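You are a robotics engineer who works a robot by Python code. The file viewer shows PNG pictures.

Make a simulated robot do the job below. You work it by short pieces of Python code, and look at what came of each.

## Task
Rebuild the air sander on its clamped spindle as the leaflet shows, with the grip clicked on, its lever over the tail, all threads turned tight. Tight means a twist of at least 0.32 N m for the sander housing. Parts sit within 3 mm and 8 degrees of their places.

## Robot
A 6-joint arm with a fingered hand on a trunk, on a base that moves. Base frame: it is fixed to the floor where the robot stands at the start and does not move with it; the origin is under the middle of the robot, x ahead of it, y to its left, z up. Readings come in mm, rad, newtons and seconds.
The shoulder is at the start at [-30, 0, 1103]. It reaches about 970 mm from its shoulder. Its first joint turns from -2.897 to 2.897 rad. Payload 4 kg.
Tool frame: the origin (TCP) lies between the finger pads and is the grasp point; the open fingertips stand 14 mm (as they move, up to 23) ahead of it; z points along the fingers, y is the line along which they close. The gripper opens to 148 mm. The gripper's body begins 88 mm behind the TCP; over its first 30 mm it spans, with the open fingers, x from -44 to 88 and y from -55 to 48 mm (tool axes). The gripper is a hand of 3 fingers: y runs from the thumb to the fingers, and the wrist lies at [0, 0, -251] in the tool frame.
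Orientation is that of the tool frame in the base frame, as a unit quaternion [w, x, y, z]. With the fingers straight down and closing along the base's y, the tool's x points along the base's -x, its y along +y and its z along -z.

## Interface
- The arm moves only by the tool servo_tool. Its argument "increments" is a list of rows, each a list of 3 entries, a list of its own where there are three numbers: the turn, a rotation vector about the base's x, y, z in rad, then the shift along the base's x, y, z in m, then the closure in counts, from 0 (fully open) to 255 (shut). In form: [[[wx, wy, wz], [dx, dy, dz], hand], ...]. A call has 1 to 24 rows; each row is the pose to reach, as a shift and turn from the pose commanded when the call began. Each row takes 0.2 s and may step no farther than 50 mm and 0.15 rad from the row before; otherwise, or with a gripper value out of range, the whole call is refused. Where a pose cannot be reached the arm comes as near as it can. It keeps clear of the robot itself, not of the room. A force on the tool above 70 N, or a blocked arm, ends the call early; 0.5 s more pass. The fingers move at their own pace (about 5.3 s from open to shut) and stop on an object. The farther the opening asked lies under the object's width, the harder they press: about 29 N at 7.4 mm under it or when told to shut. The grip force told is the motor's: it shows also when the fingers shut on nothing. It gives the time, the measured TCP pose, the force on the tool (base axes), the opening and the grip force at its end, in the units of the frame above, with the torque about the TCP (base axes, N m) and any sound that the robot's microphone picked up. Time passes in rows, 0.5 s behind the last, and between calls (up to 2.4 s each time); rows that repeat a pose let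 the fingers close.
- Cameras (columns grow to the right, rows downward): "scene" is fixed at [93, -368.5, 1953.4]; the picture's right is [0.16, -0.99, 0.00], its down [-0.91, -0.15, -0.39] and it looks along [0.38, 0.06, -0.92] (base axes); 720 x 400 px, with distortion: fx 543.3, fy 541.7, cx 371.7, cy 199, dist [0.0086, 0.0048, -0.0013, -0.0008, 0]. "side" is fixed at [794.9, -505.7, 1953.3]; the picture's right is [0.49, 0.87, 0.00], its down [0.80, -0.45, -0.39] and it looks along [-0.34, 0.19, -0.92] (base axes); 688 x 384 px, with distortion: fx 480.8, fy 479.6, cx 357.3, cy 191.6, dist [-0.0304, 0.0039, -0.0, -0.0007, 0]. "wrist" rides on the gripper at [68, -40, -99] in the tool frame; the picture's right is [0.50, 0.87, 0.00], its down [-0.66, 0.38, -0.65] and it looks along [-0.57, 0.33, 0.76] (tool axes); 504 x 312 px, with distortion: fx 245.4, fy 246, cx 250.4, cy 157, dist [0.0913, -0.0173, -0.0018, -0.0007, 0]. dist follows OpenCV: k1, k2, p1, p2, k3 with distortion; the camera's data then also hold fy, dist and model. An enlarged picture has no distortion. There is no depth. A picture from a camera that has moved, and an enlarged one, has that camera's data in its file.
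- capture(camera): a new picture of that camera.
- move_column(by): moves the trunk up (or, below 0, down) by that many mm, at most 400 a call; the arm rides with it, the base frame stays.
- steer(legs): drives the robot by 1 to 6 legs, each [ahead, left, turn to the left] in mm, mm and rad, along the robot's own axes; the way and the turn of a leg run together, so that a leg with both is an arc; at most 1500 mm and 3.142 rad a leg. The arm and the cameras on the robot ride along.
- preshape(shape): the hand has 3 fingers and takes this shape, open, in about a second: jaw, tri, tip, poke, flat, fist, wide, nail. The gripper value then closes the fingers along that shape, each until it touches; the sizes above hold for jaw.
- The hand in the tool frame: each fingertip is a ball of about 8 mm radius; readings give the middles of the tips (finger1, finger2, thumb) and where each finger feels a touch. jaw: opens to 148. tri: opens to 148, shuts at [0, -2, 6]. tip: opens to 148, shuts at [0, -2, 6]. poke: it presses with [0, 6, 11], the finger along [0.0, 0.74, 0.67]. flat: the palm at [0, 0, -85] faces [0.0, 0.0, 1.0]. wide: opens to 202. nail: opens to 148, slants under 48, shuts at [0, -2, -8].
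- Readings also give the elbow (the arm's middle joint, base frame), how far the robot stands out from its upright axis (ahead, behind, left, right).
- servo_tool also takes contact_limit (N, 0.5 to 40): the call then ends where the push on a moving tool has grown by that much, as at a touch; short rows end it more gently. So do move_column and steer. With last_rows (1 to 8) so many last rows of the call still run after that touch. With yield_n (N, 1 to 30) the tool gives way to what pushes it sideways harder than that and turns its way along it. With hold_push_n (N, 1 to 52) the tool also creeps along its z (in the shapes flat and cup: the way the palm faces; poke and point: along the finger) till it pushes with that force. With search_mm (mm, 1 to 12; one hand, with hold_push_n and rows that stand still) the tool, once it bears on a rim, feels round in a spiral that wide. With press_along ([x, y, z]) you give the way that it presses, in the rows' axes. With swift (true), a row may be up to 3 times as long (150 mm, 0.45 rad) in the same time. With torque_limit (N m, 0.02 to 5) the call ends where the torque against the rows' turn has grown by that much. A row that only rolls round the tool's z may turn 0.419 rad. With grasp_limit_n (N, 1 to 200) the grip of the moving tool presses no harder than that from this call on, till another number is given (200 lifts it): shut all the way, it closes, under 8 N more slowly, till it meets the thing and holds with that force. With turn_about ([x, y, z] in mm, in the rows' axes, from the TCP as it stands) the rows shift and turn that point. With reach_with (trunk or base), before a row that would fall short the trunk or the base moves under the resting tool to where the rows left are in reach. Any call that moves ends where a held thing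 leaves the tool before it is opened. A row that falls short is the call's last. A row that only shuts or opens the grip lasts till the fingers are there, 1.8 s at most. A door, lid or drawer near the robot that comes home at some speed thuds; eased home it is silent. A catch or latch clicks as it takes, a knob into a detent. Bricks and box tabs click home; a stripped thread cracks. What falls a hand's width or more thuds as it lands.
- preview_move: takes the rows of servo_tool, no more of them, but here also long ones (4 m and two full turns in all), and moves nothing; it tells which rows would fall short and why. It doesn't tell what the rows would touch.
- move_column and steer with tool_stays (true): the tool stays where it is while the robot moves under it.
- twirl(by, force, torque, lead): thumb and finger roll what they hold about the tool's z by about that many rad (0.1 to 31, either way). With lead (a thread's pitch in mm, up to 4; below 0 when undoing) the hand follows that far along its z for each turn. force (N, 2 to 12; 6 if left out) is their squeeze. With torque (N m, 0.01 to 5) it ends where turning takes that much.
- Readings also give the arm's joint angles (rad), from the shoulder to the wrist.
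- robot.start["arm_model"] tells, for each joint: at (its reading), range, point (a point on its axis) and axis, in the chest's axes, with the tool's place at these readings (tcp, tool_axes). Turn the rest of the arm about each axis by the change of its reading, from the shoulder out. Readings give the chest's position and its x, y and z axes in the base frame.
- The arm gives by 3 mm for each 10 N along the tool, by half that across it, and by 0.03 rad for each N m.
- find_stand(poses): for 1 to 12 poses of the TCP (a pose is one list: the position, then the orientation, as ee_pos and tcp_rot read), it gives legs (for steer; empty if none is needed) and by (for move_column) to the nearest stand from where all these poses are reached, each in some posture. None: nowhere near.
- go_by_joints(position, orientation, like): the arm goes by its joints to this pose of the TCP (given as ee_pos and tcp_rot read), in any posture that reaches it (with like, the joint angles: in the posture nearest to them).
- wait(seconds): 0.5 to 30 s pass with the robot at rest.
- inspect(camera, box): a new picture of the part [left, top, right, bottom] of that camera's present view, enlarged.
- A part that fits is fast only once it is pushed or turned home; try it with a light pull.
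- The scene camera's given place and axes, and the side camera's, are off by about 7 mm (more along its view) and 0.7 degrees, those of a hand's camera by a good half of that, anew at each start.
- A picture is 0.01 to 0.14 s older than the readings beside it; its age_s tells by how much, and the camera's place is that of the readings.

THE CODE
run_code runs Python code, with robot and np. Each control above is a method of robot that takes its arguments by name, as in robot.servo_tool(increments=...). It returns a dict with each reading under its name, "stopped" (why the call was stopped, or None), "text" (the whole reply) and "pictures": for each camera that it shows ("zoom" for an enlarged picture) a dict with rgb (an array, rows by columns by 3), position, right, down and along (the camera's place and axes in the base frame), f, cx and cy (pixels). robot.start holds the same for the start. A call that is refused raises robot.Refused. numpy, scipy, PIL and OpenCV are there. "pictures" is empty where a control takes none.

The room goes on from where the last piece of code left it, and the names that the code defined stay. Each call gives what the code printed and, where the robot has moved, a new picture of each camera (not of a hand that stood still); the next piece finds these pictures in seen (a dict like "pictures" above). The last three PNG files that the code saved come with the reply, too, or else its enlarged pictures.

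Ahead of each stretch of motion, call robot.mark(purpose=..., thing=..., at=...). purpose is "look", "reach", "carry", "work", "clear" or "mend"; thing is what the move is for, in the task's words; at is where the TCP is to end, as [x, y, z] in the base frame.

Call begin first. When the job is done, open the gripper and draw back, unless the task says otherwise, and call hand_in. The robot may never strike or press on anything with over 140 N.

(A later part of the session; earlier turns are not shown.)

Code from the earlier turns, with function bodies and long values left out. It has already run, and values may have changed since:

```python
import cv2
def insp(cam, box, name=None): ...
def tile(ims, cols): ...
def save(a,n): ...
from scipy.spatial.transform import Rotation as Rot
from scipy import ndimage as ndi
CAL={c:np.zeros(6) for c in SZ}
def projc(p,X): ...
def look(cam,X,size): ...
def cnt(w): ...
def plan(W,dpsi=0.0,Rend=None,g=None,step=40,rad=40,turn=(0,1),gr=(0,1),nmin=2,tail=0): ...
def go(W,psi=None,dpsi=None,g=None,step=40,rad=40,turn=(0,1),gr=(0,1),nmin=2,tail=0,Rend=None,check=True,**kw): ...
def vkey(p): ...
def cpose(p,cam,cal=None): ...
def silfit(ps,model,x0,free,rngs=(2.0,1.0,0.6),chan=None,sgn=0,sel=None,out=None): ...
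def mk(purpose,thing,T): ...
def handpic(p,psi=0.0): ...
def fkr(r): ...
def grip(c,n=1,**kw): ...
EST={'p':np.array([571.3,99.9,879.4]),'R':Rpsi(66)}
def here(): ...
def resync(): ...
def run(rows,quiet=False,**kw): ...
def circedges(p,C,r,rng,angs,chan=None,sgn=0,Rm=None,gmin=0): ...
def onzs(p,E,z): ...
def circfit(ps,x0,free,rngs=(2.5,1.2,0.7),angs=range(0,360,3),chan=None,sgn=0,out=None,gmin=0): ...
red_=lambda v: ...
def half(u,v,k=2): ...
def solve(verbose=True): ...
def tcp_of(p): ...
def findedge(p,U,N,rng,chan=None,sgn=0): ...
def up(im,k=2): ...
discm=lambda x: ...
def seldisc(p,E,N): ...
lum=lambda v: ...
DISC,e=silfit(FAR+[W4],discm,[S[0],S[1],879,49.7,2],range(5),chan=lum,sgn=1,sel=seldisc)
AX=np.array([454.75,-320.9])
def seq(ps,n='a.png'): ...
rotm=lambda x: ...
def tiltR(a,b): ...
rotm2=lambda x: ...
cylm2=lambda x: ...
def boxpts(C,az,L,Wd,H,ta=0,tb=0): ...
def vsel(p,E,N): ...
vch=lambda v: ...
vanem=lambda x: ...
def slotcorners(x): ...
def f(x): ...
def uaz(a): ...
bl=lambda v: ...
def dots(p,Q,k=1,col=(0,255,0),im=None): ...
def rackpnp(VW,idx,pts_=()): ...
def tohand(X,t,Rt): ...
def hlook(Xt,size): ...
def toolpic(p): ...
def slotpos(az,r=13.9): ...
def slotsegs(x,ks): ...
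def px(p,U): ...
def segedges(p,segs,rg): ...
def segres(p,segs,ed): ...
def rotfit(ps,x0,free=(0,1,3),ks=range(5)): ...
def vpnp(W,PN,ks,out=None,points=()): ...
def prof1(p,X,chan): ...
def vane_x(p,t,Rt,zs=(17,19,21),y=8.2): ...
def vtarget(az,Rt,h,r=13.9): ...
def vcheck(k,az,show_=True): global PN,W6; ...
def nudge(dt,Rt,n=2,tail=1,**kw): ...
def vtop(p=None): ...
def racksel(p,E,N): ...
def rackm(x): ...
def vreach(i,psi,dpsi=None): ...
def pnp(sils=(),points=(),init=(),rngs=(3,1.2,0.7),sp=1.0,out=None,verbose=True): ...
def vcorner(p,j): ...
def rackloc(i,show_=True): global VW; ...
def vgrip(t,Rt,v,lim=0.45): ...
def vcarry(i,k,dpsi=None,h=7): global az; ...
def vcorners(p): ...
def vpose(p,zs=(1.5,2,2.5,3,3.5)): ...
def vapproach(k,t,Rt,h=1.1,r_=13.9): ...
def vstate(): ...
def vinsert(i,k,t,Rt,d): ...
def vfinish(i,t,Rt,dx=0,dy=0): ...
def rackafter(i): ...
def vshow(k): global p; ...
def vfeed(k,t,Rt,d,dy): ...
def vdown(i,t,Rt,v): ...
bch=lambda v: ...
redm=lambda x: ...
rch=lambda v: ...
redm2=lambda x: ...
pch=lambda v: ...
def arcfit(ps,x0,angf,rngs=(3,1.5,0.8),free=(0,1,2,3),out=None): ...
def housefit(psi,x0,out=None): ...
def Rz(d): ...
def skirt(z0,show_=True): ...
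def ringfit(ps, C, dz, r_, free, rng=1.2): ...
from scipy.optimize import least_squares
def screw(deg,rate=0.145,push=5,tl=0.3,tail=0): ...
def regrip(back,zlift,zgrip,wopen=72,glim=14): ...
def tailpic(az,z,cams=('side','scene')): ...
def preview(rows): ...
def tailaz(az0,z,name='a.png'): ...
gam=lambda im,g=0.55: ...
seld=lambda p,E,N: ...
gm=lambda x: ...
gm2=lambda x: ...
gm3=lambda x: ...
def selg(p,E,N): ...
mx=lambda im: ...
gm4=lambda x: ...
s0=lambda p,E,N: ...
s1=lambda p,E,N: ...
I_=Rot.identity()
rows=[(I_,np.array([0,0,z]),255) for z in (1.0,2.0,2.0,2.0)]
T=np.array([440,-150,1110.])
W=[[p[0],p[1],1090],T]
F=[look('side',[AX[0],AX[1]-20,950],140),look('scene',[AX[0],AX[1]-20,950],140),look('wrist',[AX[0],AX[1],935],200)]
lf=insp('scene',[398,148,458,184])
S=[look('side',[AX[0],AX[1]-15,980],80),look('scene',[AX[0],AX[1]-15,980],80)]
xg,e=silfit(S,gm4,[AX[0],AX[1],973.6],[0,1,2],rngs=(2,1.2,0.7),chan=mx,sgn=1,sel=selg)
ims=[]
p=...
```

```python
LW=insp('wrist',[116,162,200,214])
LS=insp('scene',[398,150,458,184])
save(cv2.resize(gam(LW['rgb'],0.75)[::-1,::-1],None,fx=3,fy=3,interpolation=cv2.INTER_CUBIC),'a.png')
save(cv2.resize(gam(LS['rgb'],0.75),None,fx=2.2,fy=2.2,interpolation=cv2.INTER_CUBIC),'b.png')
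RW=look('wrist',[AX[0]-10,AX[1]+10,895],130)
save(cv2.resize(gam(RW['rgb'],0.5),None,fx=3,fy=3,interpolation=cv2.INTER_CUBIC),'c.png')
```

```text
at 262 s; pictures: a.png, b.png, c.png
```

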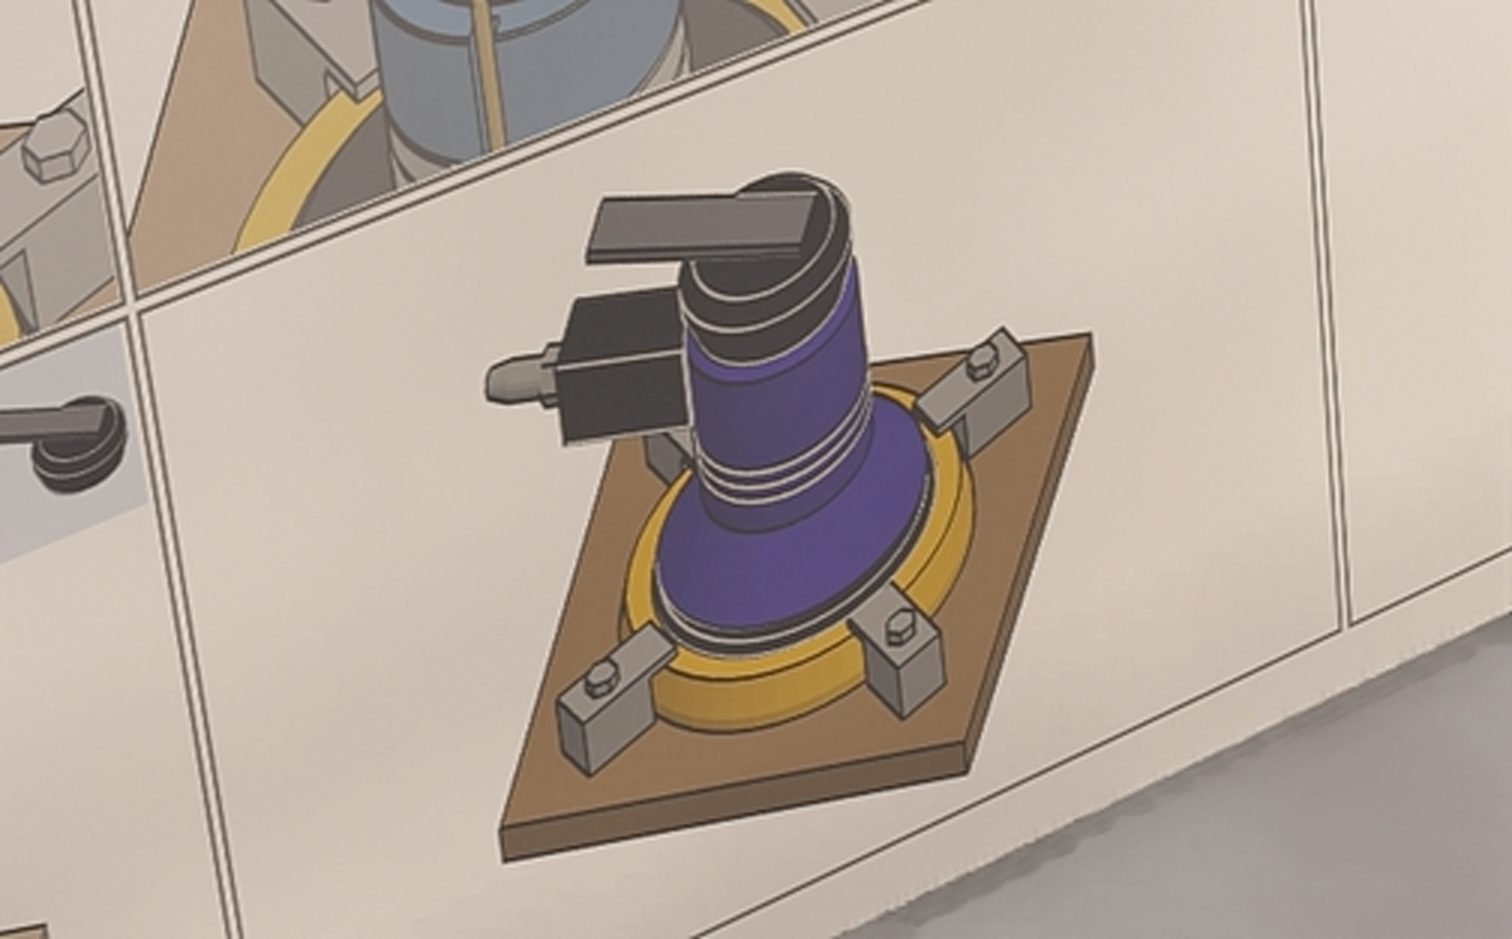

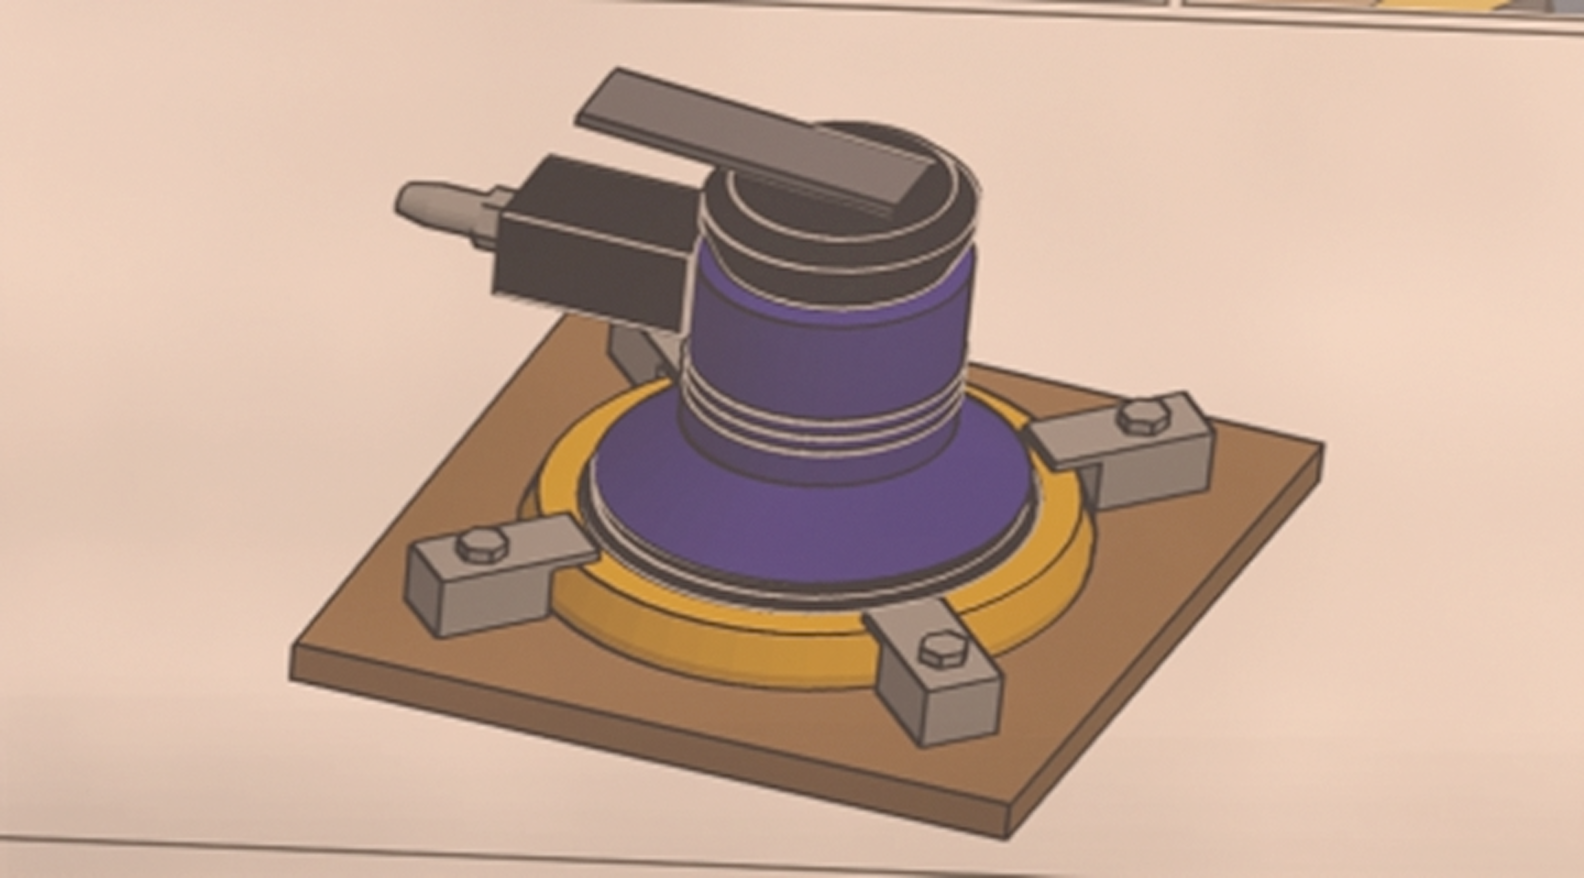

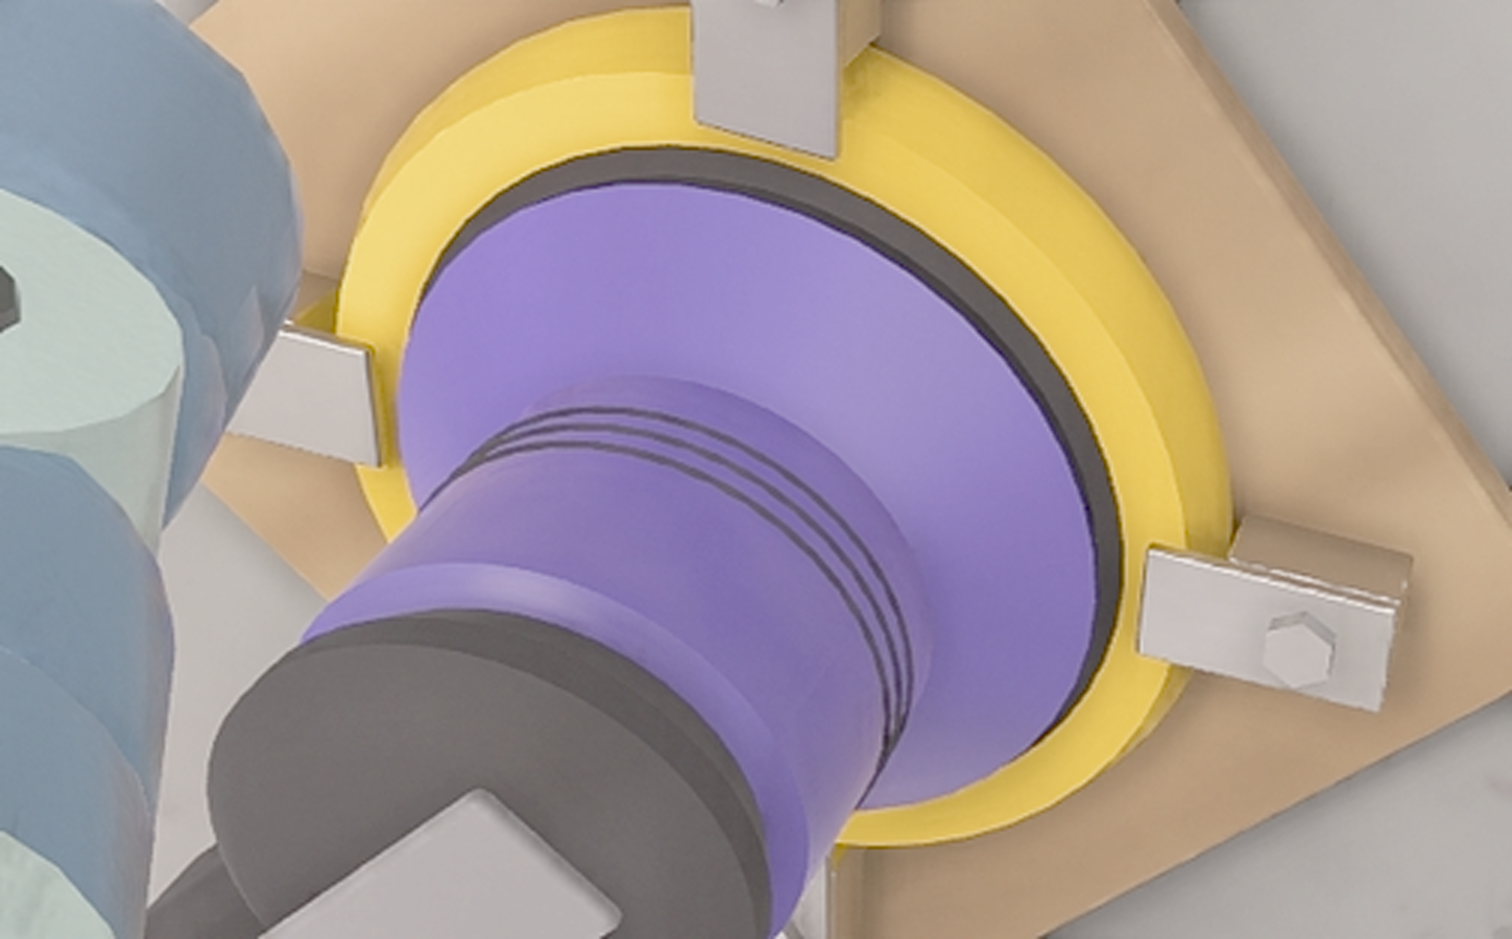

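```python
# real circles from the wrist picture, its pose fitted on the disc
W8=look('wrist',[AX[0],AX[1],900],170)
t,Rt=pnp([(W8,discm(DISC),lum,1,seldisc),(W8,gm4([AX[0],AX[1],973.9]),mx,1,selg)])
real={'pad':[(372,205),(450,115),(580,73),(660,74),(950,182),(1080,320),(1160,450),(1185,530),(1150,715),(1050,805),(900,846),(336,315)],
 'disc':[(470,220),(550,165),(650,145),(750,154),(900,216),(1020,330),(1100,470),(1122,580),(1090,700)],
 'skirt':[(398,400),(420,305),(480,235),(560,194),(650,182),(750,194),(880,255),(1000,360),(1070,480),(1094,590),(1075,690),(1000,767),(900,804)],
 'ring1':[(520,421),(600,408),(700,430),(800,497),(870,580),(910,660)],
 'ring3':[(510,450),(580,442),(680,464),(780,526),(850,610),(886,690)],
 'sh':[(350,590),(460,563),(560,579),(660,636),(740,712),(800,815)]}
RC={}
for k,v in real.items():
    E=np.array(v)/3.-1/3
    s=least_squares(lambda y:np.linalg.norm(onzs(RW,E,y[0])[:,:2]-AX,axis=1)-y[1],[900,40]);RC[k]=s.x;print(k,s.x.round(2),np.abs(s.fun).max().round(2))
RC['rim']=np.array([973.9,29.65])
leaf={'pad':[(539,488),(570,427),(620,394),(650,611),(720,629),(790,635),(850,632),(980,594),(1040,556),(1079,500)],
 'disc':[(580,500),(620,563),(700,599),(790,611),(880,602),(980,566),(1040,500)],
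 'skirt':[(596,470),(620,523),(700,569),(800,583),(900,569),(980,535),(1030,470),(1000,412),(640,405)],
 'ring1':[(720,435),(820,456),(910,439)],'ring3':[(720,400),(822,422),(915,404)],
 'sh':[(698,255),(740,305),(835,326),(920,309),(972,258)],'rim':[(702,205),(745,252),(840,272),(930,251),(979,195)]}
big=cv2.resize(LS['rgb'],None,fx=2.2,fy=2.2,interpolation=cv2.INTER_CUBIC).astype(np.float32)
bc=np.array([(295,644),(1008,802),(1324,443),(291,678),(1006,838),(1320,478)],float)
def Pm(y): return np.r_[y[:11],1].reshape(3,4)
def pr(y,X): q=np.c_[X,np.ones(len(X))]@Pm(y).T;return q[:,:2]/q[:,2:]
th=np.radians(np.arange(0,360,0.25))
def circ(y,k):
    z,r_=RC[k];z=z-877.86+(0 if k in('pad','disc') else y[11]);return pr(y,np.c_[r_*np.cos(th),r_*np.sin(th),0*th+z])
def dist(y,k,E,nrm=False):
    Cc=circ(y,k);i=np.linalg.norm(Cc[None]-E[:,None],axis=2).argmin(1);tn=Cc[(i+1)%len(th)]-Cc[i-1];n=np.c_[tn[:,1],-tn[:,0]];n/=np.linalg.norm(n,axis=1)[:,None]
    return n if nrm else ((E-Cc[i])*n).sum(1)
def f(y):
    a=y[12];X=np.array([(-a,-a),(a,-a),(a,a)]*2);X=np.c_[X,[y[13]]*3+[849.9-877.86]*3]
    return np.concatenate([(pr(y,X)-bc).ravel()]+[dist(y,k,np.array(v,float)) for k,v in leaf.items()])
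y=np.array([4.2,1.9,0.3,810, 0.9,-2.1,-3.1,490, 0,0,0, 0,83,-18.])
s=least_squares(f,y,x_scale='jac');y=s.x
for k in leaf:   # snap picked points to the drawn lines
    E=np.array(leaf[k],float);n=dist(y,k,E,True);tt=np.arange(-4,4.01,0.25);Q=E[:,None]+tt[None,:,None]*n[:,None]
    lap=ndi.gaussian_laplace(big.mean(-1),2.0);v=ndi.map_coordinates(lap,[Q[...,1],Q[...,0]],order=1)*(1 if k in('pad','skirt','sh') else -1)
    if k not in('disc','skirt'): leaf[k]=E+tt[v.argmax(1)][:,None]*n
s=least_squares(f,y,x_scale='jac');y=s.x
cov=np.linalg.inv(s.jac.T@s.jac)*np.mean(s.fun**2)
print('leaflet minus real height %.2f +- %.2f'%(y[11],cov[11,11]**.5),y[12:].round(1),'rms px',np.sqrt(np.mean(s.fun**2)).round(2))
```

```text
pnp tcp [ 440.07 -150.33 1107.03] psi -52.58 tilt [-0.07 -0.25] nu [-0.08 -0.08 -0.06] [-1.26 -1.85  3.45] res [(80, 0.2), (56, 0.22)]
pad [878.13  58.4 ] 1.59
disc [878.72  49.74] 0.86
skirt [884.53  47.1 ] 0.61
ring1 [919.17  31.62] 0.82
ring3 [925.4   30.28] 0.58
sh [883.89  41.27] 21.5
leaflet minus real height 18.97 +- 6.06 [ 93.3 -20.5] rms px 20.23
at 262 s; pictures: 897_zoom.png
```

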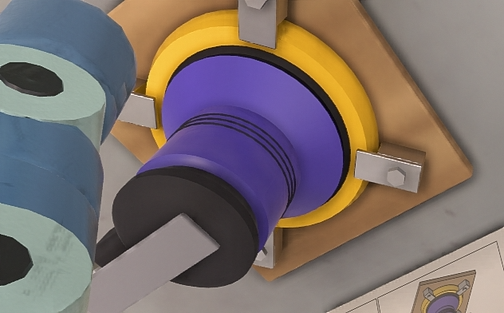

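```python
FS=[look(c,[AX[0],AX[1],905],150) for c in ('side','scene')]
def near(p,cam): 
    o=cpose(p,cam)[1];return np.degrees(np.arctan2(o[1]-AX[1],o[0]-AX[0]))
init={'pad':(877.9,58.0),'disc':(877.9,49.8),'skirt':(884,47.3),'ring1':(921,30.3),'ring3':(927,30.3),'sh':(956.45,29.75),'rim':(974,29.65)}
real['rim']=[(208,770),(235,700),(400,644),(500,661),(620,730),(700,810),(750,910),(235,880)]
ED={k:[] for k in init}
for p,cam in zip(FS,('side','scene')):
    a=near(p,cam)
    ED['disc'].append((p,circedges(p,np.r_[AX,877.9],49.8,0.7,a+np.arange(-75,76,4),lum,1,gmin=8)))
    ED['skirt'].append((p,circedges(p,np.r_[AX,884],47.3,0.9,a+np.arange(-130,131,4),pch,-1,gmin=3)))
    ED['rim'].append((p,circedges(p,np.r_[AX,974],29.65,0.9,a+np.arange(80,281,4),mx,1,gmin=3)))
names=list(init);key=vkey(RW)
def g(y):
    CAL['nu'][key]=y[:6];res=[y[:3]/0.05,y[3:6]/30]
    for i,k in enumerate(names):
        z,r_=y[6+2*i:8+2*i]
        if k=='pad': res.append([(z-y[8])*3])
        for p,E in ED[k]+[(RW,np.array(real[k])/3.-1/3)]: res.append(np.linalg.norm(onzs(p,E,z)[:,:2]-AX,axis=1)-r_)
    return np.concatenate(res)
s=least_squares(g,np.r_[np.zeros(6),np.ravel([init[k] for k in names])],loss='soft_l1',f_scale=0.2,x_scale='jac')
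RC={k:s.x[6+2*i:8+2*i] for i,k in enumerate(names)};print({k:v.round(2) for k,v in RC.items()},np.median(np.abs(s.fun)))
leaf={'pad':[(539,488),(570,427),(620,394),(650,611),(720,629),(790,635),(850,632),(980,594),(1040,556),(1079,500)],
 'disc':[(580,500),(620,563),(700,599),(790,611),(880,602),(980,566),(1040,500)],
 'skirt':[(596,470),(620,523),(700,569),(800,583),(900,569),(980,535),(1030,470),(1000,412),(640,405)],
 'ring1':[(720,435),(820,456),(910,439)],'ring3':[(720,400),(822,422),(915,404)],
 'sh':[(698,255),(740,305),(835,326),(920,309),(972,258)],'rim':[(702,205),(745,252),(840,272),(930,251),(979,195)]}
y=np.array([4.2,1.9,0.3,810, 0.9,-2.1,-3.1,490, 0,0,0, 0,83,-18.])
s=least_squares(f,y,x_scale='jac',loss='soft_l1',f_scale=1.5);y=s.x
cov=np.linalg.inv(s.jac.T@s.jac)*np.mean(s.fun**2)
print('leaflet minus real height %.2f +- %.2f'%(y[11],cov[11,11]**.5),y[12:].round(1),'rms px',np.sqrt(np.mean(s.fun**2)).round(2))
im=gam(big.clip(0,255),0.75).copy()
for k in leaf:
    for e in circ(y,k)[::12]: cv2.circle(im,(int(round(e[0])),int(round(e[1]))),1,(0,255,0),-1)
save(im,'a.png')
```

```text
{'pad': array([878.03,  59.36]), 'disc': array([878.02,  49.96]), 'skirt': array([884.92,  47.87]), 'ring1': array([919.92,  32.06]), 'ring3': array([925.72,  30.44]), 'sh': array([957.34,  29.96]), 'rim': array([974.66,  29.44])} 0.07167928076079377
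leaflet minus real height 1.21 +- 1.36 [ 86.2 -15.8] rms px 3.93
at 262 s; pictures: a.png
```

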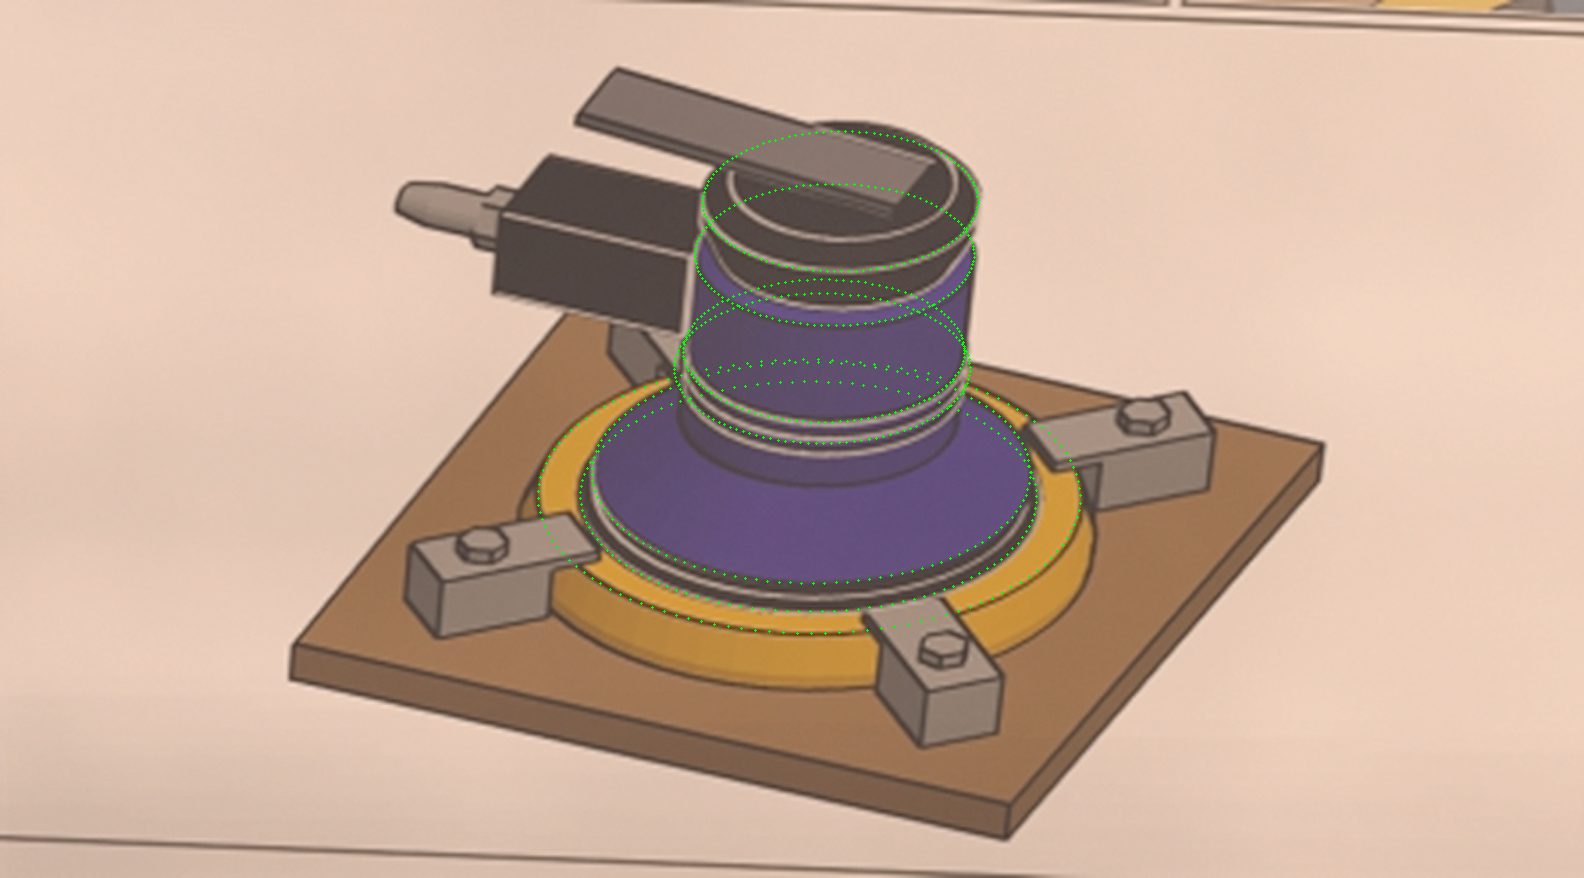

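Request:
hand_in()

```text
Handed in.
```

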